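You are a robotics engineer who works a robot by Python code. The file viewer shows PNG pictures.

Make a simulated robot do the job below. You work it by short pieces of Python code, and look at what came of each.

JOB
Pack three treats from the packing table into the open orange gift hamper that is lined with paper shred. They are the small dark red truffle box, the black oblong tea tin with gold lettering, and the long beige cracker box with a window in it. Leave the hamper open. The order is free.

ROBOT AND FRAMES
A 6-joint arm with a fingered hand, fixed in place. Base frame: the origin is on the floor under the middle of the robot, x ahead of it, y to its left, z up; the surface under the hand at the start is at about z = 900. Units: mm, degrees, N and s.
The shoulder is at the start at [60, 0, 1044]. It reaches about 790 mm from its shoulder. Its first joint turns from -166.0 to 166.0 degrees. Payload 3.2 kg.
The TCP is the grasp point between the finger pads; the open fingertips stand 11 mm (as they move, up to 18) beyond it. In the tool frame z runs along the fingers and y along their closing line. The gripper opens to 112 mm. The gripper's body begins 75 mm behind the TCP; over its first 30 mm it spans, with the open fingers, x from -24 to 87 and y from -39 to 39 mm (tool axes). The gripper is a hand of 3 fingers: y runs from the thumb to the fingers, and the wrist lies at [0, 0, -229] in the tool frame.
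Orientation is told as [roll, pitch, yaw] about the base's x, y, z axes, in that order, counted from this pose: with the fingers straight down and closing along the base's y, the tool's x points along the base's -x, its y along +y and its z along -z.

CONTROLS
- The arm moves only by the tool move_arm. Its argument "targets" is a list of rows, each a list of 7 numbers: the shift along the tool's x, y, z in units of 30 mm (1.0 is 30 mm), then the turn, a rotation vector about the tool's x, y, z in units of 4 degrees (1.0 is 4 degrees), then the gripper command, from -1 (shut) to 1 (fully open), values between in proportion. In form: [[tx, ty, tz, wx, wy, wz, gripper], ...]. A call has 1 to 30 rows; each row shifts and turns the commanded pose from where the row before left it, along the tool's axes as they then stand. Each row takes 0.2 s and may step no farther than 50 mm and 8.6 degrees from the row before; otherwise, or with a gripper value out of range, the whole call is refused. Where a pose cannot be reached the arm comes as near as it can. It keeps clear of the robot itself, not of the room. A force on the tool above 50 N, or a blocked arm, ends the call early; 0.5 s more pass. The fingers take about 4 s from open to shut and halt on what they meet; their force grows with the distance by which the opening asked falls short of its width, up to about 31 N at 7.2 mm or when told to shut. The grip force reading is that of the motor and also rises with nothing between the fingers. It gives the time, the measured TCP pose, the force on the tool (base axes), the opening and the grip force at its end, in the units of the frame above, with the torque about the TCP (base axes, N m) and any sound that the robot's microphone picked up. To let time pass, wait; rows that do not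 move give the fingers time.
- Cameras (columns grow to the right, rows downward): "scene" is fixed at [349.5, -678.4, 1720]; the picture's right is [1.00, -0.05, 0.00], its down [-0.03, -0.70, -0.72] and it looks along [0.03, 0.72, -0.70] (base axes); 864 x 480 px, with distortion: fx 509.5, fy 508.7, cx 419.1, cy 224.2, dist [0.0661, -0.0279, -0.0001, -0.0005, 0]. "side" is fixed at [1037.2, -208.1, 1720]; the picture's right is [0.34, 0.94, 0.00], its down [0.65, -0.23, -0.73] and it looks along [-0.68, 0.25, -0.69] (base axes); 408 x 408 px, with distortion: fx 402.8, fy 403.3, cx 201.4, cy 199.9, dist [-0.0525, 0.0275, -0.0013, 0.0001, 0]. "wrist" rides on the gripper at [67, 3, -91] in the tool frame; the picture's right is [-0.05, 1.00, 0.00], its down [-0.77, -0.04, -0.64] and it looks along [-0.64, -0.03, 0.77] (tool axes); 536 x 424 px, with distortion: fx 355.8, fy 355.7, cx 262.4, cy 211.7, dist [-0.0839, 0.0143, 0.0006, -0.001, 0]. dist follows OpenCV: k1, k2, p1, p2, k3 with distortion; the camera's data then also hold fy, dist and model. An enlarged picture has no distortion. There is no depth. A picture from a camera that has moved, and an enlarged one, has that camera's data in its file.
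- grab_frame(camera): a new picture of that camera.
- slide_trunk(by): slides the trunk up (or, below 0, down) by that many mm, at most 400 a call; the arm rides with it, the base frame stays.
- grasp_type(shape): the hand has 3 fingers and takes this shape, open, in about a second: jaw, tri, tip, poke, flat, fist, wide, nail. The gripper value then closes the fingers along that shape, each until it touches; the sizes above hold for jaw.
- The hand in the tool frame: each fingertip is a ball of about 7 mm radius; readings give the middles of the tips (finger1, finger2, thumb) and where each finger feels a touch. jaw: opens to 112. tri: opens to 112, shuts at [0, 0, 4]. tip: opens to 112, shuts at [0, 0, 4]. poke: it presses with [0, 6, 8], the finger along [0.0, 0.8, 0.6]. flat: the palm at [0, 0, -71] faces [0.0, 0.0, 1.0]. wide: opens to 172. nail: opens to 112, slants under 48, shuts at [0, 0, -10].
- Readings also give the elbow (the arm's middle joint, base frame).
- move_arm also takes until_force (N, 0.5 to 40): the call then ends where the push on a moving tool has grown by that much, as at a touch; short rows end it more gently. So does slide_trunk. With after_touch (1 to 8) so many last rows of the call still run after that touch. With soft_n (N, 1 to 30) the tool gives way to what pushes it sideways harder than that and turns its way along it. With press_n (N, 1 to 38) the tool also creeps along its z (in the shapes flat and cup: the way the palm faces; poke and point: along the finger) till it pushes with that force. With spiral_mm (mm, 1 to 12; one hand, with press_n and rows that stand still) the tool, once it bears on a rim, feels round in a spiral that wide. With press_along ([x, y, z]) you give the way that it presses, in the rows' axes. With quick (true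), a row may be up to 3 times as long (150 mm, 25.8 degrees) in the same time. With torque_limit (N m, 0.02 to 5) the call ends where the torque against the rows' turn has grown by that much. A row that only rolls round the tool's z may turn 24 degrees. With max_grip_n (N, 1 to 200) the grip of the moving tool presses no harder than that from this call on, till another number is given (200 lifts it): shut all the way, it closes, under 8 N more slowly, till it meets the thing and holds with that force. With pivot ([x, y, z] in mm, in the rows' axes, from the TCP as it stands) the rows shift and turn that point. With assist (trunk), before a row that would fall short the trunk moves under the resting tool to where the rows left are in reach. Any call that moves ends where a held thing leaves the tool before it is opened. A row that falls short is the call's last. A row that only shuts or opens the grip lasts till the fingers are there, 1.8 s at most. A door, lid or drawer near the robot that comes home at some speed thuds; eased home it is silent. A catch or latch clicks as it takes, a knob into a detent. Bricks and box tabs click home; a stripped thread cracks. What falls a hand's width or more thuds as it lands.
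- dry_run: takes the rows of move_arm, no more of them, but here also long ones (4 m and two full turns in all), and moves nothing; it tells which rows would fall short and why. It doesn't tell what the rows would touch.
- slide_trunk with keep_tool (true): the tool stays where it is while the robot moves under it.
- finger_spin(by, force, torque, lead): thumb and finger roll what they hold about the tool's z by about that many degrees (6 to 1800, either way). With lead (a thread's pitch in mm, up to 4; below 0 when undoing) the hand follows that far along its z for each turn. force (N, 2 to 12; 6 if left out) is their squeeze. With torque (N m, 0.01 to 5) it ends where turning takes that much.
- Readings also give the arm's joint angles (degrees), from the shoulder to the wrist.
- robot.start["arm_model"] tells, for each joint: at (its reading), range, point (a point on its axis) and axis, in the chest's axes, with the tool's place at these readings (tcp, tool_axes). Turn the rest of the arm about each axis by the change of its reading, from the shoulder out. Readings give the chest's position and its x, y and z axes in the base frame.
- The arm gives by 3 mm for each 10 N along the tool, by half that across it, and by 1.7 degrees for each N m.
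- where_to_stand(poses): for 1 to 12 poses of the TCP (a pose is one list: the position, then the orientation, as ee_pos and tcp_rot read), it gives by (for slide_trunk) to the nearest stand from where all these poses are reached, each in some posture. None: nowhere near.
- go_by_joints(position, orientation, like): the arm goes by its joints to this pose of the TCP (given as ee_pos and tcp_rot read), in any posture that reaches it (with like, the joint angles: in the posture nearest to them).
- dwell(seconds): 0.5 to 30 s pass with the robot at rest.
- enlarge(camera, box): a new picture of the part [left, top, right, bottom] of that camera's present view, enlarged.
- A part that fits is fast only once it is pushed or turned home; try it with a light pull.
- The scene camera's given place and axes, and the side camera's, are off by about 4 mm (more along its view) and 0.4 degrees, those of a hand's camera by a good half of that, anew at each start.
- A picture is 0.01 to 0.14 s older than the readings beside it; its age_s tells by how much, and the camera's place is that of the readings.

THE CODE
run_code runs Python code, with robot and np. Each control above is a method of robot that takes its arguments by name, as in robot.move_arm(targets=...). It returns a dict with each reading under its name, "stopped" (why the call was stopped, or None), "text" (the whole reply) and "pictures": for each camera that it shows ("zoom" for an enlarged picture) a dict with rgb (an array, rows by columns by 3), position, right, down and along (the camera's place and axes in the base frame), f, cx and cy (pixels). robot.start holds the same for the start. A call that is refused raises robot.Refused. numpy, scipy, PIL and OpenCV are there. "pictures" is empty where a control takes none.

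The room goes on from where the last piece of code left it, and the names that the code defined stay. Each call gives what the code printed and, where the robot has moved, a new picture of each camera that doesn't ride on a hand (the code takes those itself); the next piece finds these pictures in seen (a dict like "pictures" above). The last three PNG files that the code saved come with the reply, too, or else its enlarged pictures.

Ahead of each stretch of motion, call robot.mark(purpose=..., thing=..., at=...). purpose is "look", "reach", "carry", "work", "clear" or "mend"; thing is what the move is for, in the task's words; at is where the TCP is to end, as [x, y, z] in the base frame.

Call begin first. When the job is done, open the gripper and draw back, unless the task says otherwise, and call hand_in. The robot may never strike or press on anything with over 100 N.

Request:
begin()

```text
The code runs in /workdir/runs/start0.
time_s: 0.0
ee_pos: [277.7, -27.1, 1252.5]
tcp_rot: [0.0, 0.1, 0.0]
wrist_force: [0.4, -0.4, -0.2]
moment: [-0.02, -0.01, -0.01]
opening: 112.2
gripper_force: 0.1
shape: jaw
fingertips: [[10.1, 61.9, 4.3], [-9.7, 62.5, 5.5], [0.1, -63.0, 4.4]]
joint angles: [7.1, -7.4, 0.0, 73.0, -63.5, 152.0, -160.6]
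elbow: [56.0, 2.9, 1342.8]
trunk travel left (down, up): [-527.0, 63.0]
chest position: [0.2, -0.2, 1044.1]
chest axes: [[1.0, 0.0001, 0.0001], [-0.0001, 1.0, -0.0001], [-0.0001, 0.0001, 1.0]]
at 0 s; pictures: scene, side
```

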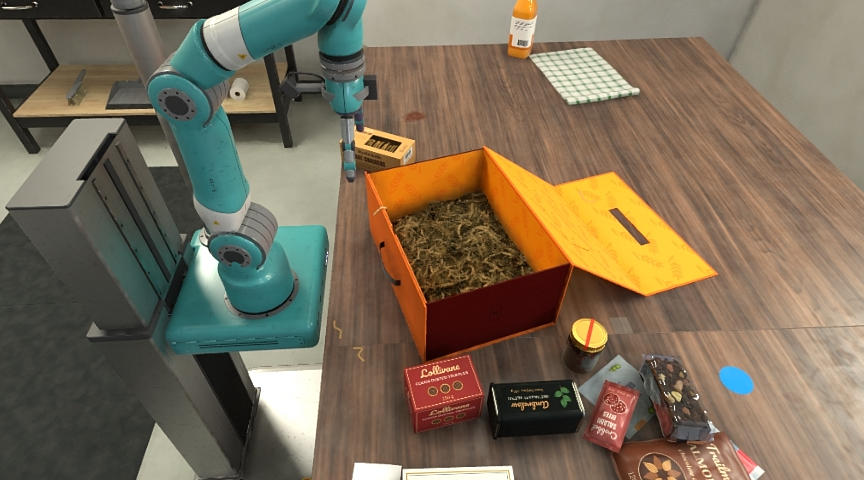

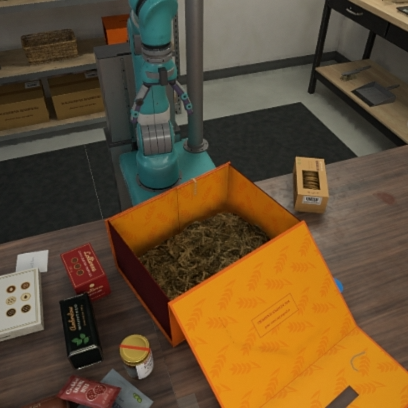

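```python
import json
from PIL import Image
s=robot.start
print({k:v for k,v in s.items() if k not in('pictures','text')})
for c,p in s['pictures'].items():
    print(c,{k:(v if k!='rgb' else v.shape) for k,v in p.items()})
z1=robot.enlarge(camera='scene',box=[390,330,610,460])
z2=robot.enlarge(camera='scene',box=[320,100,440,190])
z3=robot.enlarge(camera='scene',box=[340,130,600,370])
for i,z in enumerate([z1,z2,z3]):
    p=z['pictures']['zoom']
    print({k:(v if k!='rgb' else v.shape) for k,v in p.items()})
    Image.fromarray(p['rgb']).save(f'z{i}.png')
```

```text
{'stopped': None, 'time_s': 0.0, 'ee_pos': [277.7, -27.1, 1252.5], 'tcp_rot': [0.0, 0.1, 0.0], 'wrist_force': [0.4, -0.4, -0.2], 'moment': [-0.02, -0.01, -0.01], 'opening': 112.2, 'gripper_force': 0.1, 'shape': 'jaw', 'fingertips': [[10.1, 61.9, 4.3], [-9.7, 62.5, 5.5], [0.1, -63.0, 4.4]], 'joint angles': [7.1, -7.4, 0.0, 73.0, -63.5, 152.0, -160.6], 'elbow': [56.0, 2.9, 1342.8], 'trunk travel left (down, up)': [-527.0, 63.0], 'chest position': [0.2, -0.2, 1044.1], 'chest axes': [[1.0, 0.0001, 0.0001], [-0.0001, 1.0, -0.0001], [-0.0001, 0.0001, 1.0]], 'arm_model': {'at': [7.09, -7.37, 0.0, 73.05, -63.5, 152.01, -160.6], 'range': [[-164.0, 164.0], [-84.0, 118.0], [0.0, 0.0], [2.0, 147.0], [-164.0, 164.0], [-164.0, 164.0], [-172.0, 172.0]], 'point': [[60.0, -0.1, -152.2], [60.1, -0.1, 0.1], [48.8, 1.3, 88.1], [55.8, 0.4, 297.7], [117.5, -7.2, 363.1], [278.1, -27.2, 436.2], [278.1, -27.2, 366.2]], 'axis': [[-0.0001, 0.0001, -1.0], [0.1234, 0.9924, 0.0001], [0.0, 0.0, 0.0], [0.1234, 0.9924, 0.0001], [0.9043, -0.1125, 0.4119], [0.8167, 0.2877, -0.5001], [0.0, 0.0002, -1.0]], 'slides': [False, False, False, False, False, False, False], 'tcp': [278.1, -27.2, 207.5], 'tool_axes': [[-1.0, 0.0, 0.0], [0.0, 1.0, 0.0002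], [0.0, 0.0002, -1.0]]}}
scene {'position': array([ 349.5, -678.4, 1720. ]), 'right': array([ 0.9989, -0.046 ,  0.    ]), 'down': array([-0.0321, -0.6962, -0.7172]), 'along': array([ 0.033 ,  0.7164, -0.6969]), 'f': 509.5, 'cx': 419.1, 'cy': 224.2, 'fy': 508.7, 'dist': array([ 0.0661, -0.0279, -0.0001, -0.0005,  0.    ]), 'model': 'radial', 'age_s': 0.068, 'rgb': (480, 864, 3)}
wrist {'position': array([ 211.6,  -23.2, 1342.3]), 'right': array([ 4.560e-02,  9.989e-01, -6.000e-04]), 'down': array([ 0.7696, -0.0348,  0.6375]), 'along': array([ 0.6368, -0.0296, -0.7705]), 'f': 355.8, 'cx': 262.4, 'cy': 211.7, 'fy': 355.7, 'dist': array([-0.0839,  0.0143,  0.0006, -0.001 ,  0.    ]), 'model': 'radial', 'age_s': 0.041, 'rgb': (424, 536, 3)}
side {'position': array([1037.2, -208.1, 1720. ]), 'right': array([0.3379, 0.9412, 0.    ]), 'down': array([ 0.6464, -0.2321, -0.7269]), 'along': array([-0.6841,  0.2456, -0.6868]), 'f': 402.8, 'cx': 201.4, 'cy': 199.9, 'fy': 403.3, 'dist': array([-0.0525,  0.0275, -0.0013,  0.0001,  0.    ]), 'model': 'radial', 'age_s': 0.055, 'rgb': (408, 408, 3)}
{'position': array([ 349.5, -678.4, 1720. ]), 'right': array([ 0.9989, -0.046 ,  0.    ]), 'down': array([-0.0321, -0.6962, -0.7172]), 'along': array([ 0.033 ,  0.7164, -0.6969]), 'f': 1905.4, 'cx': 132.9, 'cy': -392.3, 'age_s': 0.068, 'rgb': (480, 864, 3)}
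{'position': array([ 349.5, -678.4, 1720. ]), 'right': array([ 0.9989, -0.046 ,  0.    ]), 'down': array([-0.0321, -0.6962, -0.7172]), 'along': array([ 0.033 ,  0.7164, -0.6969]), 'f': 2725.4, 'cx': 640.3, 'cy': 662.8, 'age_s': 0.068, 'rgb': (480, 864, 3)}
{'position': array([ 349.5, -678.4, 1720. ]), 'right': array([ 0.9989, -0.046 ,  0.    ]), 'down': array([-0.0321, -0.6962, -0.7172]), 'along': array([ 0.033 ,  0.7164, -0.6969]), 'f': 1022.2, 'cx': 330.9, 'cy': 188.6, 'age_s': 0.068, 'rgb': (480, 864, 3)}
at 0 s; pictures: z0.png, z1.png, z2.png
```

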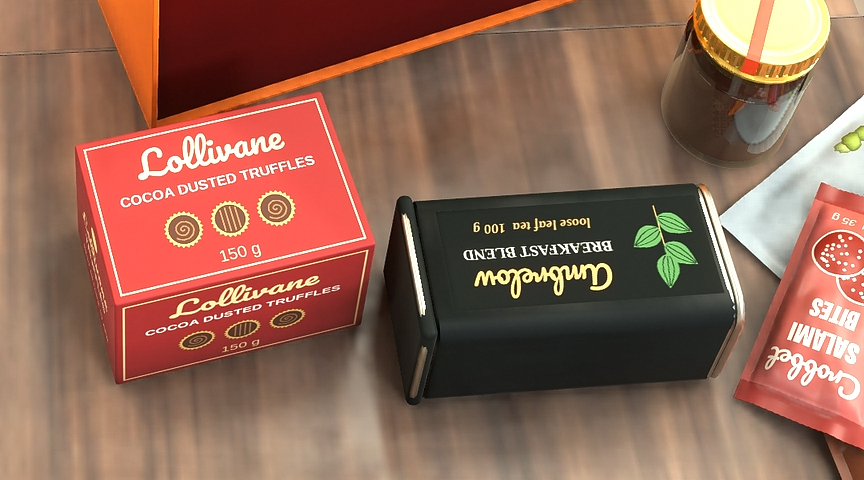

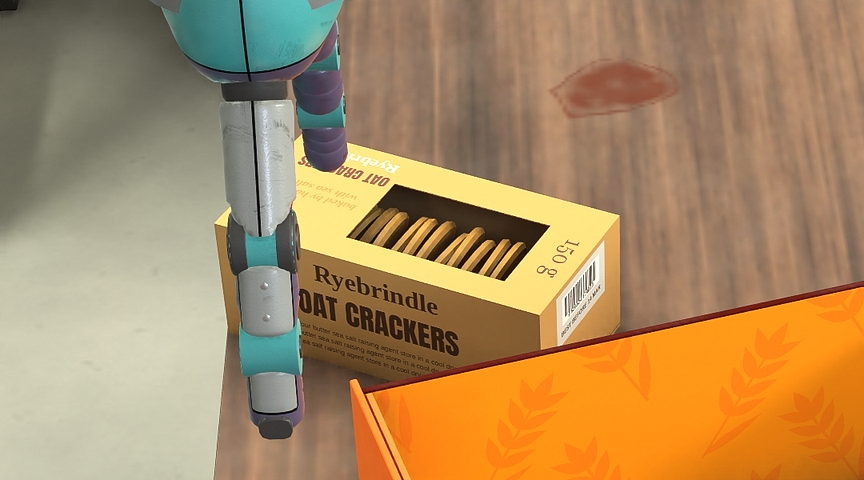

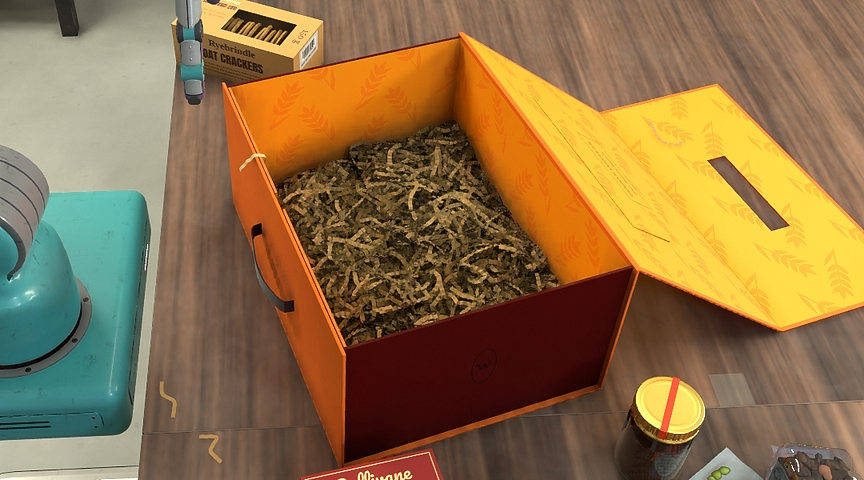

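```python
Z=[z['pictures']['zoom'] for z in (z1,z2,z3)]
z4=robot.enlarge(camera='side',box=[30,235,170,375])
z5=robot.enlarge(camera='side',box=[270,145,350,225])
z6=robot.enlarge(camera='side',box=[95,145,315,365])
for i,z in enumerate([z4,z5,z6]):
    p=z['pictures']['zoom'];Z.append(p)
    print({k:(v if k!='rgb' else v.shape) for k,v in p.items()})
    Image.fromarray(p['rgb']).resize((816,816),Image.LANCZOS).save(f'z{i+3}.png')
```

```text
{'position': array([1037.2, -208.1, 1720. ]), 'right': array([0.3379, 0.9412, 0.    ]), 'down': array([ 0.6464, -0.2321, -0.7269]), 'along': array([-0.6841,  0.2456, -0.6868]), 'f': 1148.5, 'cx': 497.5, 'cy': -100.0, 'age_s': 0.055, 'rgb': (408, 408, 3)}
{'position': array([1037.2, -208.1, 1720. ]), 'right': array([0.3379, 0.9412, 0.    ]), 'down': array([ 0.6464, -0.2321, -0.7269]), 'along': array([-0.6841,  0.2456, -0.6868]), 'f': 2030.4, 'cx': -346.3, 'cy': 279.0, 'age_s': 0.055, 'rgb': (408, 408, 3)}
{'position': array([1037.2, -208.1, 1720. ]), 'right': array([0.3379, 0.9412, 0.    ]), 'down': array([ 0.6464, -0.2321, -0.7269]), 'along': array([-0.6841,  0.2456, -0.6868]), 'f': 738.0, 'cx': 197.2, 'cy': 101.3, 'age_s': 0.055, 'rgb': (408, 408, 3)}
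at 0 s; pictures: z3.png, z4.png, z5.png
```

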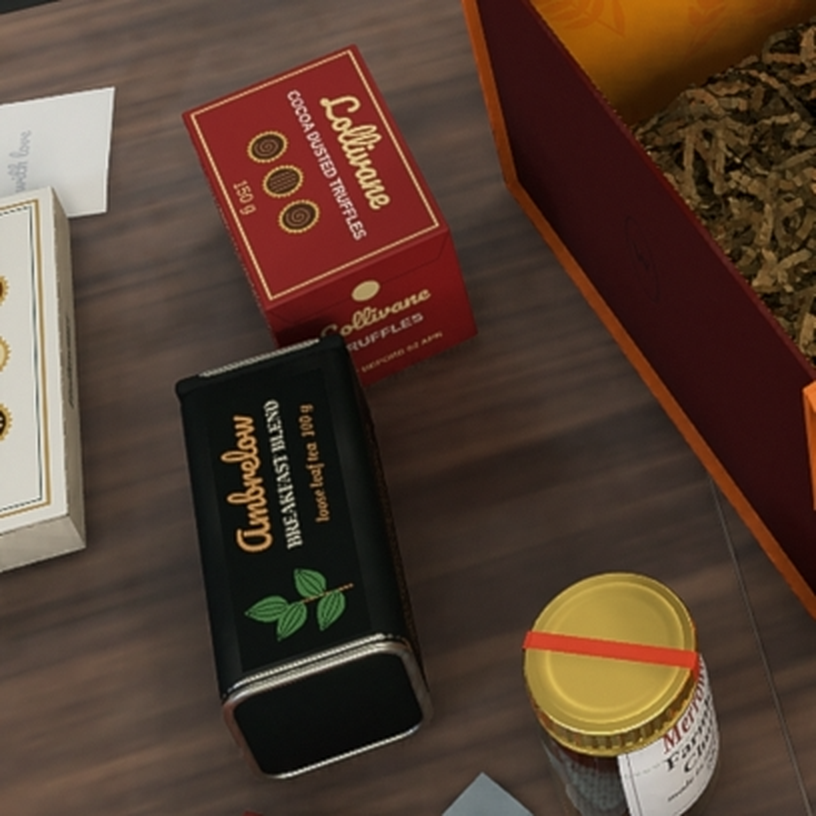

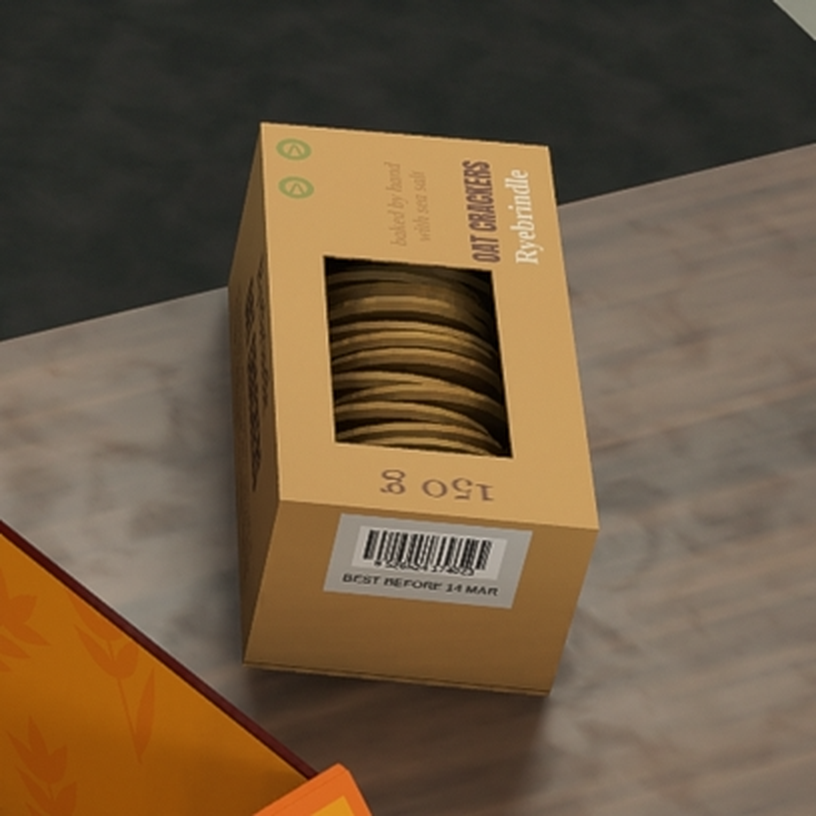

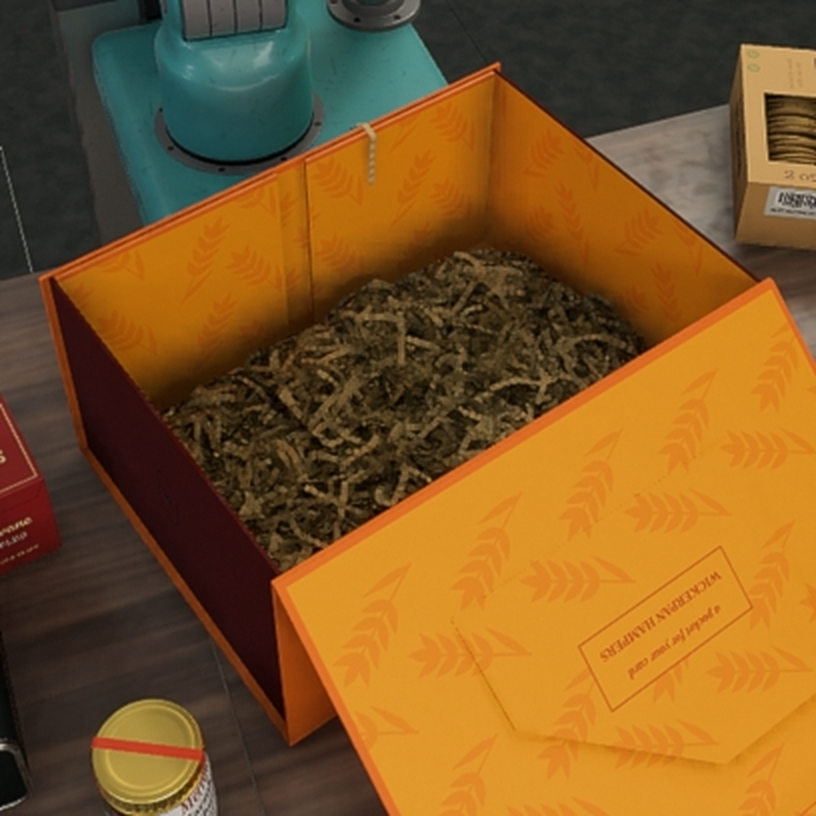

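```python
import cv2
np.set_printoptions(precision=1,suppress=True)
def ray(p,u,v,s=1):
    if s!=1: u=(u+.5)/s-.5; v=(v+.5)/s-.5
    if 'dist' in p:
        K=np.array([[p['f'],0,p['cx']],[0,p.get('fy',p['f']),p['cy']],[0,0,1.]])
        x,y=cv2.undistortPoints(np.array([[[u,v]]],float),K,np.array(p['dist']))[0,0]
    else: x=(u-p['cx'])/p['f'];y=(v-p['cy'])/p['f']
    d=np.array(p['right'])*x+np.array(p['down'])*y+np.array(p['along'])
    return np.array(p['position'],float),d/np.linalg.norm(d)
def tri(*rs):
    A=sum(np.eye(3)-np.outer(d,d) for o,d in rs);b=sum((np.eye(3)-np.outer(d,d))@o for o,d in rs)
    X=np.linalg.solve(A,b)
    return X,round(max(np.linalg.norm(np.cross(X-o,d)) for o,d in rs),1)
def onz(r,z):
    o,d=r;return o+d*(z-o[2])/d[2]
def proj(p,X):
    X=np.atleast_2d(np.array(X,float))-p['position']
    c=np.stack([X@p['right'],X@p['down'],X@p['along']],1)
    K=np.array([[p['f'],0,p['cx']],[0,p.get('fy',p['f']),p['cy']],[0,0,1.]])
    return cv2.projectPoints(c,np.zeros(3),np.zeros(3),K,np.array(p.get('dist',np.zeros(5))))[0][:,0]
print('truffle')
for a,b in [((75,146),(356,44)),((321,92),(448,227)),((376,243),(265,311)),((115,306),(182,114))]:
    pass
# scene corners: far-left, far-right, near-right, near-left
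for a,b in [((75,146),(356,44)),((321,92),(448,227)),((376,243),(265,311)),((115,306),(182,114))]:
    print(tri(ray(Z[0],*a),ray(Z[3],*b,2)))
print('bottom',[onz(ray(Z[0],*a),900) for a in [(117,384),(361,324)]], onz(ray(Z[3],478,333,2),900))
print('cracker')
for a,b in [((215,224),(262,122)),((620,215),(599,529)),((540,314),(280,500))]:
    print(tri(ray(Z[1],*a),ray(Z[4],*b,2)))
print('bottom',[onz(ray(Z[4],*a,2),900) for a in [(243,664),(550,694)]], [onz(ray(Z[1],*a),900) for a in [(228,333),(620,328)]])
print('hamper')
for a,b in [((223,84),(499,64)),((345,348),(42,279)),((637,269),(275,582)),((461,33),(772,279)),((601,390),(291,744)),((342,468),(84,452))]:
    print(tri(ray(Z[2],*a),ray(Z[5],*b,2)))
print('tin')
for a,b in [((654,205),(353,586)),((669,289),(244,611)),((634,243),(308,568)),((473,228),(307,406)),((474,274),(238,417))]:
    print(tri(ray(Z[0],*a),ray(Z[3],*b,2)))
Image.fromarray(s['pictures']['wrist']['rgb']).save('w.png')
```

```text
truffle
(array([ 344.6, -247.6,  975.1]), np.float64(0.7))
(array([ 454.1, -227.3,  977.4]), np.float64(0.7))
(array([ 468.9, -299.6,  976.9]), np.float64(1.0))
(array([ 359. , -320.8,  975.5]), np.float64(0.6))
bottom [array([ 359.1, -319.3,  900. ]), array([ 468.7, -297.3,  900. ])] [ 452.  -227.5  900. ]
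cracker
(array([197.5, 404.8, 964.1]), np.float64(2.0))
(array([390.6, 400.3, 965.3]), np.float64(2.8))
(array([351. , 323.9, 965.5]), np.float64(2.7))
bottom [array([352.2, 322.1, 900. ]), array([392.3, 398.2, 900. ])] [array([196., 407., 900.]), array([389.2, 402.2, 900. ])]
hamper
(array([ 278.3,  143.8, 1071.1]), np.float64(1.7))
(array([ 384.1, -198.4, 1076.4]), np.float64(2.9))
(array([ 632.5, -125.6, 1074.7]), np.float64(2.0))
(array([ 531.4,  217.1, 1073.4]), np.float64(1.8))
(array([ 633. , -126.6,  903.2]), np.float64(0.8))
(array([ 382.5, -198.5,  901.9]), np.float64(1.7))
tin
(array([ 590.4, -285. ,  971.6]), np.float64(1.0))
(array([ 587.3, -322.1,  971.6]), np.float64(0.6))
(array([ 577.9, -299.9,  969.8]), np.float64(0.1))
(array([ 511.7, -291. ,  970.2]), np.float64(0.7))
(array([ 508.7, -314.1,  973. ]), np.float64(2.2))
at 0 s; pictures: w.png
```

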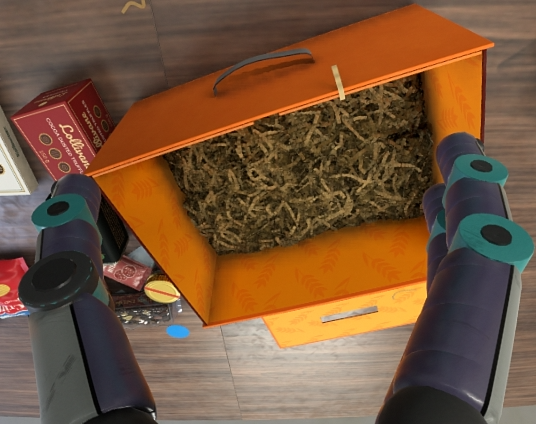

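```python
print('tin top',[onz(ray(Z[0],*a),970) for a in [(402,197),(703,185),(741,303),(428,322)]])
print('tin top side',[onz(ray(Z[3],*a,2),968) for a in [(177,384),(342,335),(410,645),(222,703)]])
print('tin bottom',[onz(ray(Z[0],*a),903) for a in [(412,404),(718,378)]],[onz(ray(Z[3],*a,2),903) for a in [(258,776),(428,722)]])
print('label',[onz(ray(Z[0],*a),971) for a in [(436,212),(698,197),(724,290),(455,306)]])
A=np.array([278.3,143.8]);B=np.array([383.5,-198.4]);C=np.array([632.7,-126]);D=np.array([531.4,217.1])
def onwall(r,P,Q):
    o,d=r;n=np.array([Q[1]-P[1],P[0]-Q[0],0]);t=(np.r_[P,0]-o)@n/(d@n);return o+t*d
print('shred far wall',[onwall(ray(Z[2],*a),A,D) for a in [(283,180),(320,165),(355,146),(400,138),(452,123)]])
print('shred right wall',[onwall(ray(Z[2],*a),C,D) for a in [(470,145),(500,195),(530,240),(555,275)]])
print('shred near wall',[onwall(ray(Z[5],*a,2),A,B) for a in [(170,408),(250,355),(320,322),(370,285),(480,250)]])
z7=robot.enlarge(camera='side',box=[115,35,215,135])['pictures']['zoom']
z8=robot.enlarge(camera='scene',box=[260,40,420,190])['pictures']['zoom']
Image.fromarray(z7['rgb']).resize((816,816),Image.LANCZOS).save('a.png')
Image.fromarray(z8['rgb']).save('b.png')
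# plane sweep for the shred
HC=(A+B+C+D)/4; ang=np.radians(16.5); U=np.array([np.cos(ang),np.sin(ang)]);V=np.array([-U[1],U[0]])
print(HC,[((P-HC)@U,(P-HC)@V) for P in (A,B,C,D)])
zw=robot.enlarge(camera='wrist',box=[150,50,450,280])['pictures']['zoom']
def patch(p,u,v,z,r=25):
    g=np.mgrid[-r:r+1:1.5,-r:r+1:1.5].reshape(2,-1).T+[u,v]
    X=np.c_[HC+g[:,:1]*U+g[:,1:]*V,np.full(len(g),z)]
    q=proj(p,X).astype(np.float32)
    im=cv2.GaussianBlur(cv2.cvtColor(p['rgb'],cv2.COLOR_RGB2GRAY).astype(np.float32),(0,0),1.0)
    a=cv2.remap(im,q[:,0][None],q[:,1][None],cv2.INTER_LINEAR)[0]
    return (a-a.mean())/a.std()
for v in (-50,0,50,100,140):
    o=[]
    for u in (-70,-30,10,50,90):
        zs=np.arange(905,1020,1.)
        sc=[(patch(Z[2],u,v,z)*patch(zw,u,v,z)).mean() for z in zs]
        o.append((int(zs[np.argmax(sc)]),round(float(max(sc)),2)))
    print(v,o)
Image.fromarray(zw['rgb']).save('c.png')
```

```text
tin top [array([ 483.5, -274.6,  970. ]), array([ 613.8, -275. ,  970. ]), array([ 615.6, -328.2,  970. ]), array([ 485.9, -330.3,  970. ])]
tin top side [array([ 484.7, -336.5,  968. ]), array([ 483.9, -275. ,  968. ]), array([ 617.4, -270.9,  968. ]), array([ 616.6, -333.8,  968. ])]
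tin bottom [array([ 485.5, -335.2,  903. ]), array([ 620., -330.,  903.])] [array([ 612. , -335.4,  903. ]), array([ 612.8, -274.9,  903. ])]
label [array([ 496.7, -282.8,  971. ]), array([ 609.8, -281. ,  971. ]), array([ 609.8, -322.8,  971. ]), array([ 497.9, -324.5,  971. ])]
shred far wall [array([333.8, 159.9, 920.5]), array([376.3, 172.2, 930.5]), array([416.6, 183.8, 947.3]), array([469.3, 199.1, 943.8]), array([531.3, 217.1, 948.7])]
shred right wall [array([545., 171., 955.]), array([567.2,  95.9, 949. ]), array([587.1,  28.6, 949.4]), array([602.1, -22.3, 952.4])]
shred near wall [array([ 364.1, -135.2,  899. ]), array([344.1, -70.4, 908.9]), array([326.2, -11.9, 903.6]), array([312.6,  32.2, 914.3]), array([280.9, 135.4, 886.4])]
[456.5   9.1] [(np.float64(-132.5879397121395), np.float64(179.73348183599532)), (np.float64(-128.91015456168796), np.float64(-178.253045698753)), (np.float64(130.5904343240298), np.float64(-179.61112079451337)), (np.float64(130.90765994979765), np.float64(178.13068465727105))]
-50 [(960, 0.12), (958, 0.47), (958, 0.45), (958, 0.42), (965, 0.62)]
0 [(1016, 0.11), (958, 0.44), (959, 0.56), (964, 0.51), (964, 0.61)]
50 [(988, 0.08), (956, 0.42), (965, 0.34), (967, 0.64), (967, 0.81)]
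100 [(961, 0.19), (960, 0.55), (966, 0.58), (968, 0.72), (967, 0.69)]
140 [(1019, 0.34), (960, 0.58), (967, 0.53), (968, 0.58), (970, 0.55)]
at 0 s; pictures: a.png, b.png, c.png
```

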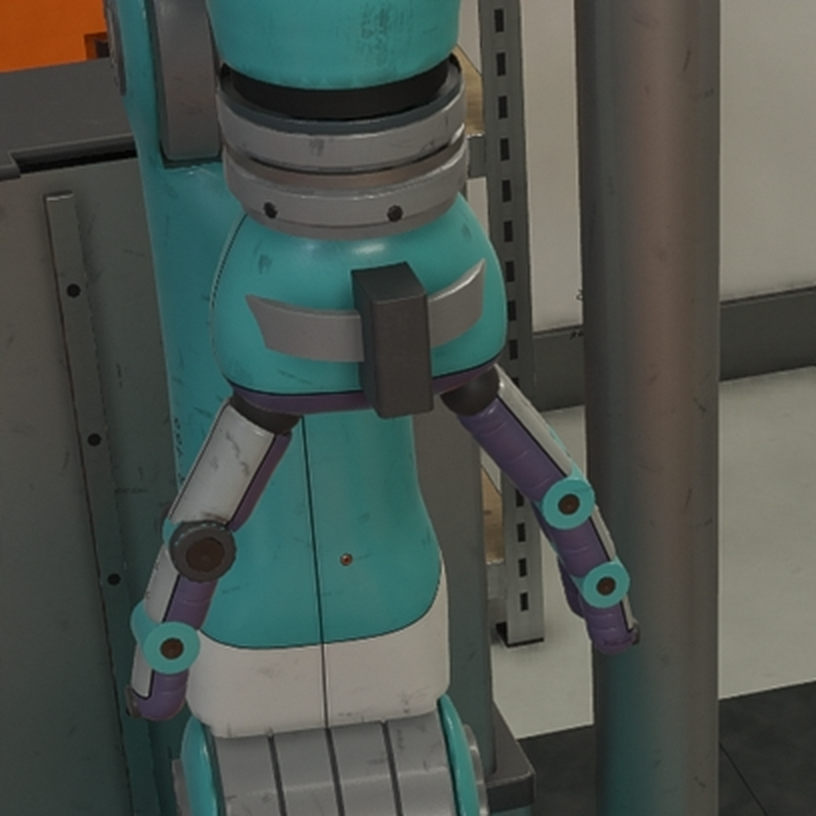

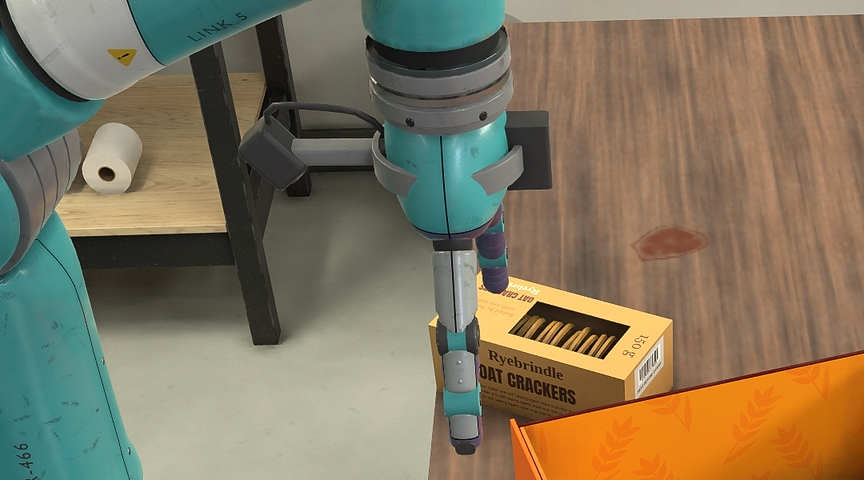

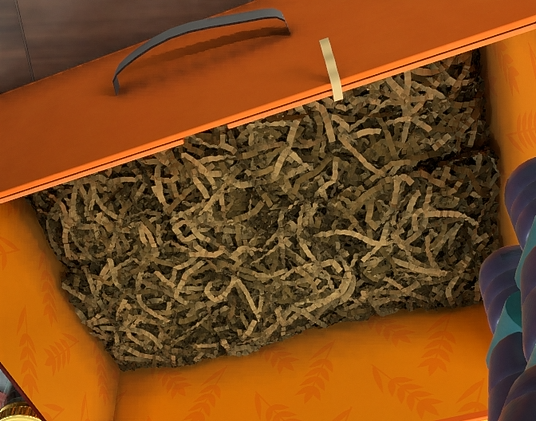

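```python
from scipy.spatial.transform import Rotation as Rot
from scipy.optimize import least_squares
for v in (-130,-90,-50,0,50,100,140):
    o=[]
    for u in (-100,-80,-60,-30,10):
        zs=np.arange(905,1000,1.)
        sc=[(patch(Z[2],u,v,z,18)*patch(Z[5],u,v,z,18)).mean() for z in zs]
        o.append((int(zs[np.argmax(sc)]),round(float(max(sc)),2)))
    print(v,o)
def uv(X): return np.array([(X[:2]-HC)@U,(X[:2]-HC)@V])
print('near edge of shred at z955',[uv(onz(ray(Z[5],*a,2),955)) for a in [(170,408),(250,355),(320,322),(370,285),(480,250)]])
AM=s['arm_model'];R0=np.diag([-1.,1,-1])
def Rof(rpy): return Rot.from_euler('xyz',rpy,degrees=True).as_matrix()@R0
def fk(q,chest=np.array([0.2,-0.2,1044.1]),pts=False):
    R=np.eye(3);t=np.zeros(3);P=[]
    for i in range(7):
        a=np.array(AM['axis'][i]);p=np.array(AM['point'][i])
        P.append(R@p+t+chest)
        if np.linalg.norm(a)<.5: continue
        Ri=Rot.from_rotvec(a/np.linalg.norm(a)*np.radians(q[i]-AM['at'][i])).as_matrix()
        t=t+R@(p-Ri@p);R=R@Ri
    X=R@np.array(AM['tcp'])+t+chest;RR=R@np.array(AM['tool_axes']).T
    return (X,RR,np.array(P)) if pts else (X,RR)
def ik(X,R,q0,chest=np.array([0.2,-0.2,1044.1])):
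    def f(x):
        q=np.insert(x,2,0);p,r=fk(q,chest)
        return np.r_[p-X,200*Rot.from_matrix(r@R.T).as_rotvec()]
    r=least_squares(f,np.delete(np.array(q0,float),2))
    return np.insert(r.x,2,0),np.linalg.norm(r.fun)
def H(u,v,z): return np.r_[HC+u*U+v*V,z]
def follow(wps,q,chest=np.array([0.2,-0.2,1044.1])):
    for (n0,a,ya),(n,b,yb) in zip(wps[:-1],wps[1:]):
        for t in np.linspace(0,1,8)[1:]:
            q,e=ik(np.array(a)*(1-t)+np.array(b)*t,Rof([0,0,ya*(1-t)+yb*t]),q,chest)
        print(n,np.round(b),yb,q,round(e,1))
wps=[('start',s['ee_pos'],0),('above tr',[406.6,-273.8,1120],10.7),('tr',[406.6,-273.8,945],10.7),('up',[406.6,-273.8,1150],10.7),('over',H(55,0,1150),16.5),('in',H(55,0,990),16.5),('over',H(55,0,1120),16.5),
('ab tin',[551,-304,1100],1),('tin',[551,-304,940],1),('ab tin',[551,-304,1140],1),('over',H(-20,-100,1140),16.5),('in',H(-20,-100,985),16.5),('over',H(-20,-100,1120),16.5),('ab cr',[294,402.5,1100],-27.7),('cr',[294,402.5,938],-27.7),('ab cr',[294,402.5,1140],-27.7),('over',H(-10,95,1140),16.5),('in',H(-10,95,985),16.5)]
follow(wps,AM['at'])
```

```text
-130 [(961, 0.75), (905, 0.57), (949, 0.56), (911, 0.78), (905, 0.57)]
-90 [(976, 0.64), (924, 0.23), (918, 0.28), (963, 0.46), (920, 0.19)]
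-50 [(993, 0.53), (965, 0.15), (980, 0.28), (929, 0.3), (999, 0.32)]
0 [(979, 0.64), (917, 0.34), (985, 0.49), (957, 0.45), (958, 0.45)]
50 [(975, 0.61), (918, 0.42), (914, 0.34), (914, 0.32), (958, 0.38)]
100 [(977, 0.57), (969, 0.22), (953, 0.52), (967, 0.29), (966, 0.31)]
140 [(976, 0.66), (984, 0.89), (997, 0.97), (999, 0.97), (999, 0.96)]
near edge of shred at z955 [array([ -87. , -129.9]), array([-94.7, -63. ]), array([-91.5,  -7.7]), array([-99.7,  40.9]), array([-80.9, 126.1])]
above tr [ 407. -274. 1120.] 10.7 [  38.3   32.8    0.    48.3  -42.5  122.8 -181.5] 0.0
tr [ 407. -274.  945.] 10.7 [  38.3   34.5    0.    84.   -20.1   72.4 -159.1] 0.0
up [ 407. -274. 1150.] 10.7 [  38.3   37.6    0.    32.5  -55.4  142.  -194.5] 0.0
over [ 509.   25. 1150.] 16.5 [  -3.2   44.3    0.    19.3  -68.7  157.9 -172. ] 0.0
in [509.  25. 990.] 16.5 [  -3.2   33.6    0.    75.5  -24.3   84.2 -127.6] 0.0
over [ 509.   25. 1120.] 16.5 [  -3.2   35.7    0.    43.1  -44.7  126.4 -148. ] 0.0
ab tin [ 551 -304 1100] 1 [  31.8   55.6    0.    13.9  -42.1  122.  -164.8] 56.4
tin [ 551 -304  940] 1 [  31.8   71.     0.    13.9  -35.9  110.7 -158.7] 19.5
ab tin [ 551 -304 1140] 1 [  31.8   52.     0.    13.9  -42.8  123.3 -165.6] 69.7
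over [ 466.  -92. 1140.] 16.5 [  12.8   26.8    0.    53.9 -137.1  236.7 -256.4] 0.0
in [466. -92. 985.] 16.5 [  12.8   27.     0.    87.8 -158.3  283.  -277.6] 0.0
over [ 466.  -92. 1120.] 16.5 [  12.8   25.4    0.    60.6 -141.7  244.8 -261. ] 0.0
ab cr [ 294.  402. 1100.] -27.7 [ -59.9   39.5    0.    40.8 -136.7  236.  -139.2] 0.0
cr [294. 402. 938.] -27.7 [ -59.9   39.9    0.    75.8 -158.7  284.2 -161.1] 0.0
ab cr [ 294.  402. 1140.] -27.7 [ -59.9   48.4    0.    13.9 -110.3  201.  -112.8] 4.8
over [ 420.   97. 1140.] 16.5 [ -15.2   16.     0.    70.6 -142.2  245.6 -233.5] 0.0
in [420.  97. 985.] 16.5 [ -15.2   19.1    0.   100.4 -160.3  288.8 -251.6] 0.0
at 0 s; pictures: none, as the robot has not moved
```

```python
def show(n,X,rpy,dz,q0=[20,25,0,65,-30,90,-140]):
    q,e=ik(np.array(X,float),Rof(rpy),q0,np.array([0.2,-0.2,1044.1+dz]))
    print('  ',n,np.round(X),rpy,q,round(e,1))
for dz in (0,55):
  for L in (10,15,20,25):
    print('trunk',dz,'lean',L)
    show('tr',[406.6,-273.8,945],[0,-L,10.7],dz);show('tr up',[406.6,-273.8,1145],[0,-L,10.7],dz)
    show('tin',[551,-304,940],[0,-L,1],dz);show('tin 1040',[545,-300,1040],[0,-L,1],dz);show('tin up',[525,-260,1140],[0,-L,1],dz)
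    show('cr',[294,402,938],[0,-L,-27.7],dz,[-50,25,0,65,-30,90,-40]);show('cr up',[310,370,1140],[0,-L,-27.7],dz,[-50,25,0,65,-30,90,-40])
    show('over',H(55,0,1145),[0,-L,16.5],dz)
```

```text
trunk 0 lean 10
   tr [ 407. -274.  945.] [0, -10, 10.7] [  42.4   30.2    0.    92.5   -6.1   60.5 -165.3] 0.0
   tr up [ 407. -274. 1145.] [0, -10, 10.7] [  42.4   27.1    0.    53.1  -30.1  114.9 -180.3] 0.0
   tin [ 551 -304  940] [0, -10, 1] [  34.    64.8    0.    27.   -23.2   95.9 -154.6] 0.0
   tin 1040 [ 545 -300 1040] [0, -10, 1] [  34.1   60.8    0.    13.9  -32.6  115.5 -162.3] 13.1
   tin up [ 525 -260 1140] [0, -10, 1] [  31.6   50.     0.    13.9  -40.8  129.2 -167. ] 21.9
   cr [294 402 938] [0, -10, -27.7] [-64.7  40.    0.   76.3 -32.5  76.1 -14.1] 0.0
   cr up [ 310  370 1140] [0, -10, -27.7] [-61.1  36.    0.   38.8 -59.  132.4 -52.5] 0.0
   over [ 509.   25. 1145.] [0, -10, 16.5] [  -1.9   25.6    0.    55.5  -32.2  108.4 -139.1] 0.0
trunk 0 lean 15
   tr [ 407. -274.  945.] [0, -15, 10.7] [  44.6   28.6    0.    96.3    2.    55.6 -170.6] 0.0
   tr up [ 407. -274. 1145.] [0, -15, 10.7] [  44.6   23.6    0.    59.7  -21.7  106.8 -178.8] 0.0
   tin [ 551 -304  940] [0, -15, 1] [  35.2   56.6    0.    44.7  -12.8   78.9 -151.5] 0.0
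   tin 1040 [ 545 -300 1040] [0, -15, 1] [  35.3   60.8    0.    13.9  -28.3  113.1 -162. ] 2.2
   tin up [ 525 -260 1140] [0, -15, 1] [  32.8   49.9    0.    13.9  -36.2  126.4 -165.6] 10.7
   cr [294 402 938] [0, -15, -27.7] [-67.1  40.6   0.   76.3 -38.2  77.1  -9.7] 0.0
   cr up [ 310  370 1140] [0, -15, -27.7] [-63.6  35.3   0.   41.1 -62.6 130.3 -49.5] 0.0
   over [ 509.   25. 1145.] [0, -15, 16.5] [  -1.2   20.4    0.    64.6  -25.3   96.5 -134.7] 0.0
trunk 0 lean 20
   tr [ 407. -274.  945.] [0, -20, 10.7] [  46.9   27.4    0.    99.9   10.8   51.7 -177.6] 0.0
   tr up [ 407. -274. 1145.] [0, -20, 10.7] [  46.9   20.6    0.    65.6  -13.8   99.9 -178.8] 0.0
   tin [ 551 -304  940] [0, -20, 1] [  36.5   51.9    0.    55.4   -4.1   67.4 -152. ] 0.0
   tin 1040 [ 545 -300 1040] [0, -20, 1] [  36.5   49.2    0.    38.8  -14.6   90.9 -155.8] 0.0
   tin up [ 525 -260 1140] [0, -20, 1] [  34.    47.3    0.    19.3  -29.1  119.3 -162.5] 0.0
   cr [294 402 938] [0, -20, -27.7] [-69.4  41.5   0.   76.1 -44.   78.8  -5.8] 0.0
   cr up [ 310  370 1140] [0, -20, -27.7] [-66.1  34.7   0.   43.4 -66.4 128.4 -46.6] 0.0
   over [ 509.   25. 1145.] [0, -20, 16.5] [  -0.4   15.9    0.    72.6  -19.2   85.9 -131.8] 0.0
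trunk 0 lean 25
   tr [ 407. -274.  945.] [0, -25, 10.7] [  49.2   26.6    0.   103.3   20.3   48.9 -186.1] 0.0
   tr up [ 407. -274. 1145.] [0, -25, 10.7] [  49.2   18.1    0.    71.1   -6.2   93.9 -180.2] 0.0
   tin [ 551 -304  940] [0, -25, 1] [  37.8   48.5    0.    63.8    4.9   57.9 -155. ] 0.0
   tin 1040 [ 545 -300 1040] [0, -25, 1] [  37.8   43.5    0.    51.3   -5.3   78.2 -155.2] 0.0
   tin up [ 525 -260 1140] [0, -25, 1] [  35.4   36.2    0.    42.5  -14.9   97.2 -155.6] 0.0
   cr [294 402 938] [0, -25, -27.7] [-71.7  42.6   0.   75.7 -49.8  80.9  -2.3] 0.0
   cr up [ 310  370 1140] [0, -25, -27.7] [-68.4  34.4   0.   45.7 -70.4 126.9 -43.7] 0.0
   over [ 509.   25. 1145.] [0, -25, 16.5] [   0.4   11.9    0.    79.9  -13.5   75.9 -130.1] 0.0
trunk 55 lean 10
   tr [ 407. -274.  945.] [0, -10, 10.7] [  42.4   35.6    0.    96.5   -1.1   49.5 -164.5] 0.0
   tr up [ 407. -274. 1145.] [0, -10, 10.7] [  42.4   24.5    0.    69.5  -21.    96.  -173.2] 0.0
   tin [ 551 -304  940] [0, -10, 1] [  34.    65.     0.    38.7  -16.9   80.8 -150. ] 0.0
   tin 1040 [ 545 -300 1040] [0, -10, 1] [  34.    66.3    0.    13.9  -30.6  111.5 -160.8] 0.6
   tin up [ 525 -260 1140] [0, -10, 1] [  31.5   55.3    0.    13.9  -39.7  127.1 -166.1] 2.7
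   cr [294 402 938] [0, -10, -27.7] [-64.7  44.7   0.   80.4 -30.   65.6  -8.6] 0.0
   cr up [ 310  370 1140] [0, -10, -27.7] [-61.1  31.3   0.   59.4 -44.7 108.3 -35.8] 0.0
   over [ 509.   25. 1145.] [0, -10, 16.5] [  -1.9   23.3    0.    71.3  -24.1   90.3 -131.7] 0.0
trunk 55 lean 15
   tr [ 407. -274.  945.] [0, -15, 10.7] [  44.6   34.3    0.   100.1    8.3   44.9 -171.9] 0.0
   tr up [ 407. -274. 1145.] [0, -15, 10.7] [  44.6   21.9    0.    74.5  -13.8   89.8 -174.2] 0.0
   tin [ 551 -304  940] [0, -15, 1] [  35.2   59.4    0.    51.1   -8.1   67.8 -149.5] 0.0
   tin 1040 [ 545 -300 1040] [0, -15, 1] [  35.3   53.5    0.    41.   -16.4   87.4 -153.5] 0.0
   tin up [ 525 -260 1140] [0, -15, 1] [  32.7   43.6    0.    38.2  -24.1  103.5 -155.9] 0.0
   cr [294 402 938] [0, -15, -27.7] [-67.1  45.3   0.   80.2 -36.2  67.   -3.4] 0.0
   cr up [ 310  370 1140] [0, -15, -27.7] [-63.6  31.2   0.   60.5 -49.4 107.7 -32.7] 0.0
   over [ 509.   25. 1145.] [0, -15, 16.5] [  -1.2   19.1    0.    78.6  -18.6   80.2 -129.3] 0.0
trunk 55 lean 20
   tr [ 407. -274.  945.] [0, -20, 10.7] [  46.9   33.4    0.   103.5   18.9   41.6 -181.5] 0.0
   tr up [ 407. -274. 1145.] [0, -20, 10.7] [  46.9   19.6    0.    79.2   -6.6   84.3 -176.3] 0.0
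   tin [ 551 -304  940] [0, -20, 1] [  36.5   55.6    0.    60.2    0.7   57.4 -151.7] 0.0
   tin 1040 [ 545 -300 1040] [0, -20, 1] [  36.5   48.2    0.    52.8   -7.5   75.  -152.9] 0.0
   tin up [ 525 -260 1140] [0, -20, 1] [  34.    37.3    0.    51.1  -14.7   89.7 -152.9] 0.0
   cr [294 402 938] [0, -20, -27.7] [-69.4  46.3   0.   79.7 -42.4  69.1   1.2] 0.0
   cr up [ 310  370 1140] [0, -20, -27.7] [-66.1  31.2   0.   61.7 -54.2 107.4 -29.7] 0.0
   over [ 509.   25. 1145.] [0, -20, 16.5] [  -0.4   15.4    0.    85.4  -13.3   70.7 -127.8] 0.0
trunk 55 lean 25
   tr [ 407. -274.  945.] [0, -25, 10.7] [  49.2   33.     0.   106.5   30.3   39.7 -193. ] 0.0
   tr up [ 407. -274. 1145.] [0, -25, 10.7] [  49.2   17.7    0.    83.7    0.8   79.5 -179.5] 0.0
   tin [ 551 -304  940] [0, -25, 1] [  37.8   52.9    0.    67.6   10.6   48.8 -156.6] 0.0
   tin 1040 [ 545 -300 1040] [0, -25, 1] [  37.8   44.3    0.    61.7    1.1   65.  -154.7] 0.0
   tin up [ 525 -260 1140] [0, -25, 1] [  35.4   32.8    0.    60.7   -6.5   78.8 -152.5] 0.0
   cr [294 402 938] [0, -25, -27.7] [-71.7  47.6   0.   79.  -48.4  71.8   5.2] 0.0
   cr up [ 310  370 1140] [0, -25, -27.7] [-68.4  31.5   0.   62.9 -59.1 107.5 -26.9] 0.0
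   over [ 509.   25. 1145.] [0, -25, 16.5] [   0.4   12.     0.    91.8   -7.7   61.5 -127.4] 0.0
at 0 s; pictures: none, as the robot has not moved
```

```python
from scipy.ndimage import gaussian_filter1d
last=s
def brief(r):
    global last
    last=r
    print({k:r.get(k) for k in ('stopped','time_s','ee_pos','tcp_rot','wrist_force','moment','opening','gripper_force','fingertips','joint angles','chest position')})
    ex=[k for k in r if k not in s]
    if ex: print({k:r[k] for k in ex})
def G(op): return float(np.clip(op/56-1,-1,1))
def cur(): return np.r_[last['ee_pos'],last['tcp_rot']]
def path(wps,step=36,rstep=6.5,blend=18,start=None,acc=13):
    """poses [x,y,z,r,p,y] -> eased samples on a polyline with rounded corners"""
    W=np.array([cur() if start is None else start]+[list(w) for w in wps],float)
    d=np.maximum(np.linalg.norm(np.diff(W[:,:3],axis=0),axis=1),np.linalg.norm(np.diff(W[:,3:],axis=0),axis=1)*step/rstep)
    S=np.r_[0,np.cumsum(d)];n=max(int(S[-1]),2);ss=np.linspace(0,S[-1],n+1)
    P=np.stack([np.interp(ss,S,W[:,i]) for i in range(6)],1)
    if len(W)>2 and blend:
        k=min(n,4*blend);E=np.r_[2*P[0]-P[k:0:-1],P,2*P[-1]-P[-2:-k-2:-1]]
        P=gaussian_filter1d(E,blend,axis=0,mode='nearest')[k:k+n+1];P[0]=W[0];P[-1]=W[-1]
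    N=1
    while True:
        i=np.arange(N);v=np.minimum(step,np.minimum(i+.7,N-1-i+.7)*acc)
        if v.sum()>=S[-1]: break
        N+=1
    t=np.r_[0,np.cumsum(v)]/v.sum()*S[-1]
    return np.stack([np.interp(t,ss,P[:,i]) for i in range(6)],1)
def rows(P,g):
    gs=np.broadcast_to(g,(len(P)-1,));out=[]
    for a,b,gg in zip(P[:-1],P[1:],gs):
        Ra,Rb=Rof(a[3:]),Rof(b[3:])
        out.append([*map(float,Ra.T@(b[:3]-a[:3])/30),*map(float,np.degrees(Rot.from_matrix(Ra.T@Rb).as_rotvec())/4),float(gg)])
    return out
def joints(P,q=None,pr=True):
    q=last['joint angles'] if q is None else q
    for p in P:
        q,e=ik(p[:3],Rof(p[3:]),q,np.array(last['chest position']))
        if pr: print(p,uv(p),q,round(e,1))
    return q
robot.mark(purpose='reach',thing='small dark red truffle box',at=[406.6,-273.8,950])
brief(robot.slide_trunk(by=55,keep_tool=True))
P=path([[404,-272,1150,0,-3,-2],[406.6,-273.8,1095,0,-3,7]])
joints(P)
print(robot.dry_run(targets=rows(P,G(96)))['text'])
```

```text
{'stopped': None, 'time_s': 1.3, 'ee_pos': [277.7, -26.5, 1250.7], 'tcp_rot': [0.0, 0.2, 0.0], 'wrist_force': [-0.9, 0.2, -1.6], 'moment': [0.01, 0.03, -0.03], 'opening': 112.2, 'gripper_force': 0.1, 'fingertips': [[10.1, 61.9, 4.3], [-9.7, 62.5, 5.5], [0.1, -63.0, 4.4]], 'joint angles': [7.0, -12.2, 0.0, 90.9, -44.9, 126.7, -141.9], 'chest position': [0.3, -0.4, 1097.5]}
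[ 277.7  -26.5 1250.7    0.     0.2    0. ] [-181.5   16.6] [   6.8  -12.2    0.    90.6  -45.3  127.3 -142.1] 0.0
[ 281.2  -33.4 1247.9    0.     0.1   -0.1] [-180.1    9. ] [   8.5  -11.6    0.    90.8  -44.5  126.  -142.9] 0.0
[ 289.9  -50.1 1241.     0.    -0.1   -0.2] [-176.6   -9.5] [  12.2  -10.     0.    90.9  -42.6  122.9 -144.6] 0.0
[ 303.6  -76.8 1230.1    0.    -0.5   -0.4] [-171.   -38.9] [  17.5   -7.     0.    90.5  -39.9  118.4 -147.1] 0.0
[ 317.6 -104.  1218.9    0.    -0.8   -0.6] [-165.3  -69.1] [  22.2   -3.4    0.    89.3  -37.5  114.4 -149.3] 0.0
[ 331.6 -131.3 1207.7    0.    -1.2   -0.9] [-159.6  -99.2] [  26.1    0.6    0.    87.3  -35.5  111.  -151.3] 0.0
[ 345.7 -158.6 1196.5    0.    -1.5   -1.1] [-153.9 -129.4] [  29.5    5.1    0.    84.5  -33.9  108.2 -153.1] 0.0
[ 359.7 -185.9 1185.3    0.    -1.9   -1.3] [-148.2 -159.5] [  32.4    9.9    0.    80.8  -32.7  106.3 -154.8] 0.0
[ 373.7 -213.2 1174.1    0.    -2.2   -1.5] [-142.5 -189.7] [  34.9   15.     0.    76.2  -31.9  105.1 -156.6] 0.0
[ 387.7 -240.4 1162.9    0.    -2.6   -1.7] [-136.8 -219.7] [  37.1   20.5    0.    70.6  -31.6  105.  -158.5] 0.0
[ 399.9 -263.8 1148.5    0.    -2.9   -1.1] [-131.7 -245.6] [  38.7   25.6    0.    65.8  -31.   104.3 -160.5] 0.0
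[ 405.1 -272.4 1122.9    0.    -3.     2.5] [-129.3 -255.4] [  39.3   27.5    0.    68.3  -28.1   98.4 -162.1] 0.0
[ 406.2 -273.5 1103.2    0.    -3.     5.7] [-128.5 -256.7] [  39.4   28.     0.    71.8  -25.8   93.3 -163.4] 0.0
[ 406.6 -273.8 1095.     0.    -3.     7. ] [-128.2 -257.1] [  39.4   28.3    0.    73.2  -24.8   91.3 -164. ] 0.0
every row is in reach
fingertips at the last pose, as now bent (base frame): [[390.0, -214.0, 1091.0], [410.0, -212.0, 1092.0], [415.0, -337.0, 1092.0]]
at 1 s; pictures: scene, side
```

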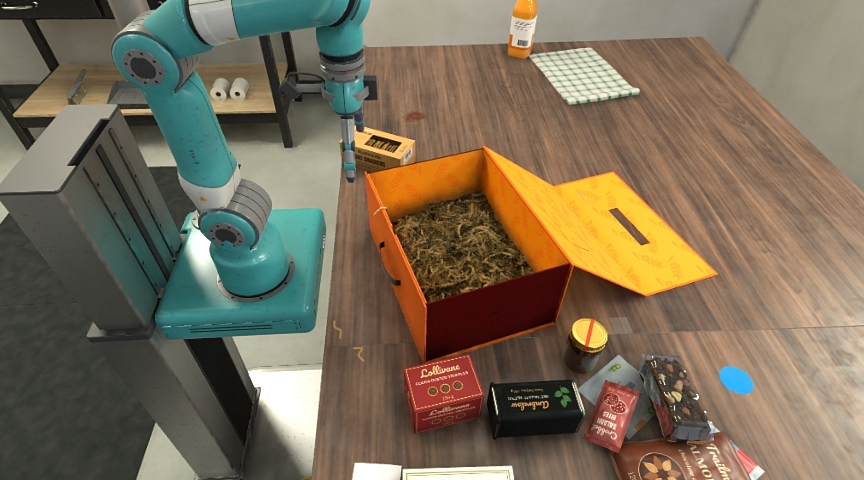

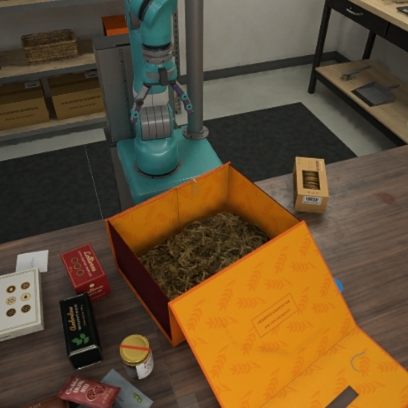

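```python
P=path([[404,-272,1150,0,0,1],[406.6,-273.8,1100,0,0,7]])
robot.mark(purpose='reach',thing='small dark red truffle box',at=[406.6,-273.8,950])
brief(robot.move_arm(targets=rows(P,G(96)),max_grip_n=15))
print(last['pictures'].keys())
def boxpts(c,yaw,L,W,z0,z1):
    a=np.radians(yaw);e=np.array([np.cos(a),np.sin(a)]);f=np.array([-e[1],e[0]])
    return np.array([[*(np.array(c)+i*L/2*e+j*W/2*f),z] for z in (z1,z0) for i,j in ((-1,-1),(1,-1),(1,1),(-1,1))])
def overlay(p,boxes,name,sc=2):
    im=cv2.resize(p['rgb'],None,fx=sc,fy=sc,interpolation=cv2.INTER_CUBIC)
    for b in boxes:
        for i,j in [(0,1),(1,2),(2,3),(3,0),(0,4),(1,5),(2,6),(3,7)]:
            for t in np.linspace(0,1,15):
                X=b[i]*(1-t)+b[j]*t;d=X-p['position']
                if d@p['along']/np.linalg.norm(d)<.65: continue
                q=(proj(p,X)[0]+.5)*sc-.5
                cv2.circle(im,(int(round(q[0])),int(round(q[1]))),1,(0,255,0),-1)
    Image.fromarray(im).save(name)
TR=boxpts([406.6,-273.8],10.7,112,74,900,976);TIN=boxpts([551,-304],1,137,66,900,970);CR=boxpts([294,402.5],-27.7,173.5,86,900,965)
HB=np.array([[*p,z] for z in (1074,900) for p in (A,B,C,D)])
w1=robot.grab_frame(camera='wrist')['pictures']['wrist']
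overlay(w1,[TR,TIN,HB],'w.png')
```

```text
{'stopped': None, 'time_s': 4.0, 'ee_pos': [406.2, -275.0, 1101.1], 'tcp_rot': [0.3, -0.3, 6.8], 'wrist_force': [-0.3, 0.6, -0.4], 'moment': [-0.01, -0.03, 0.01], 'opening': 96.2, 'gripper_force': 0.2, 'fingertips': [[10.2, 54.5, 5.1], [-10.2, 53.7, 4.6], [0.7, -55.7, 2.7]], 'joint angles': [38.6, 30.6, 0.0, 67.8, -29.5, 97.9, -165.3], 'chest position': [0.5, -0.5, 1097.0]}
{"joints allow a turn about the tool's z of": [330.0, 0.0]}
dict_keys([])
at 4 s; pictures: scene, side, w.png
```

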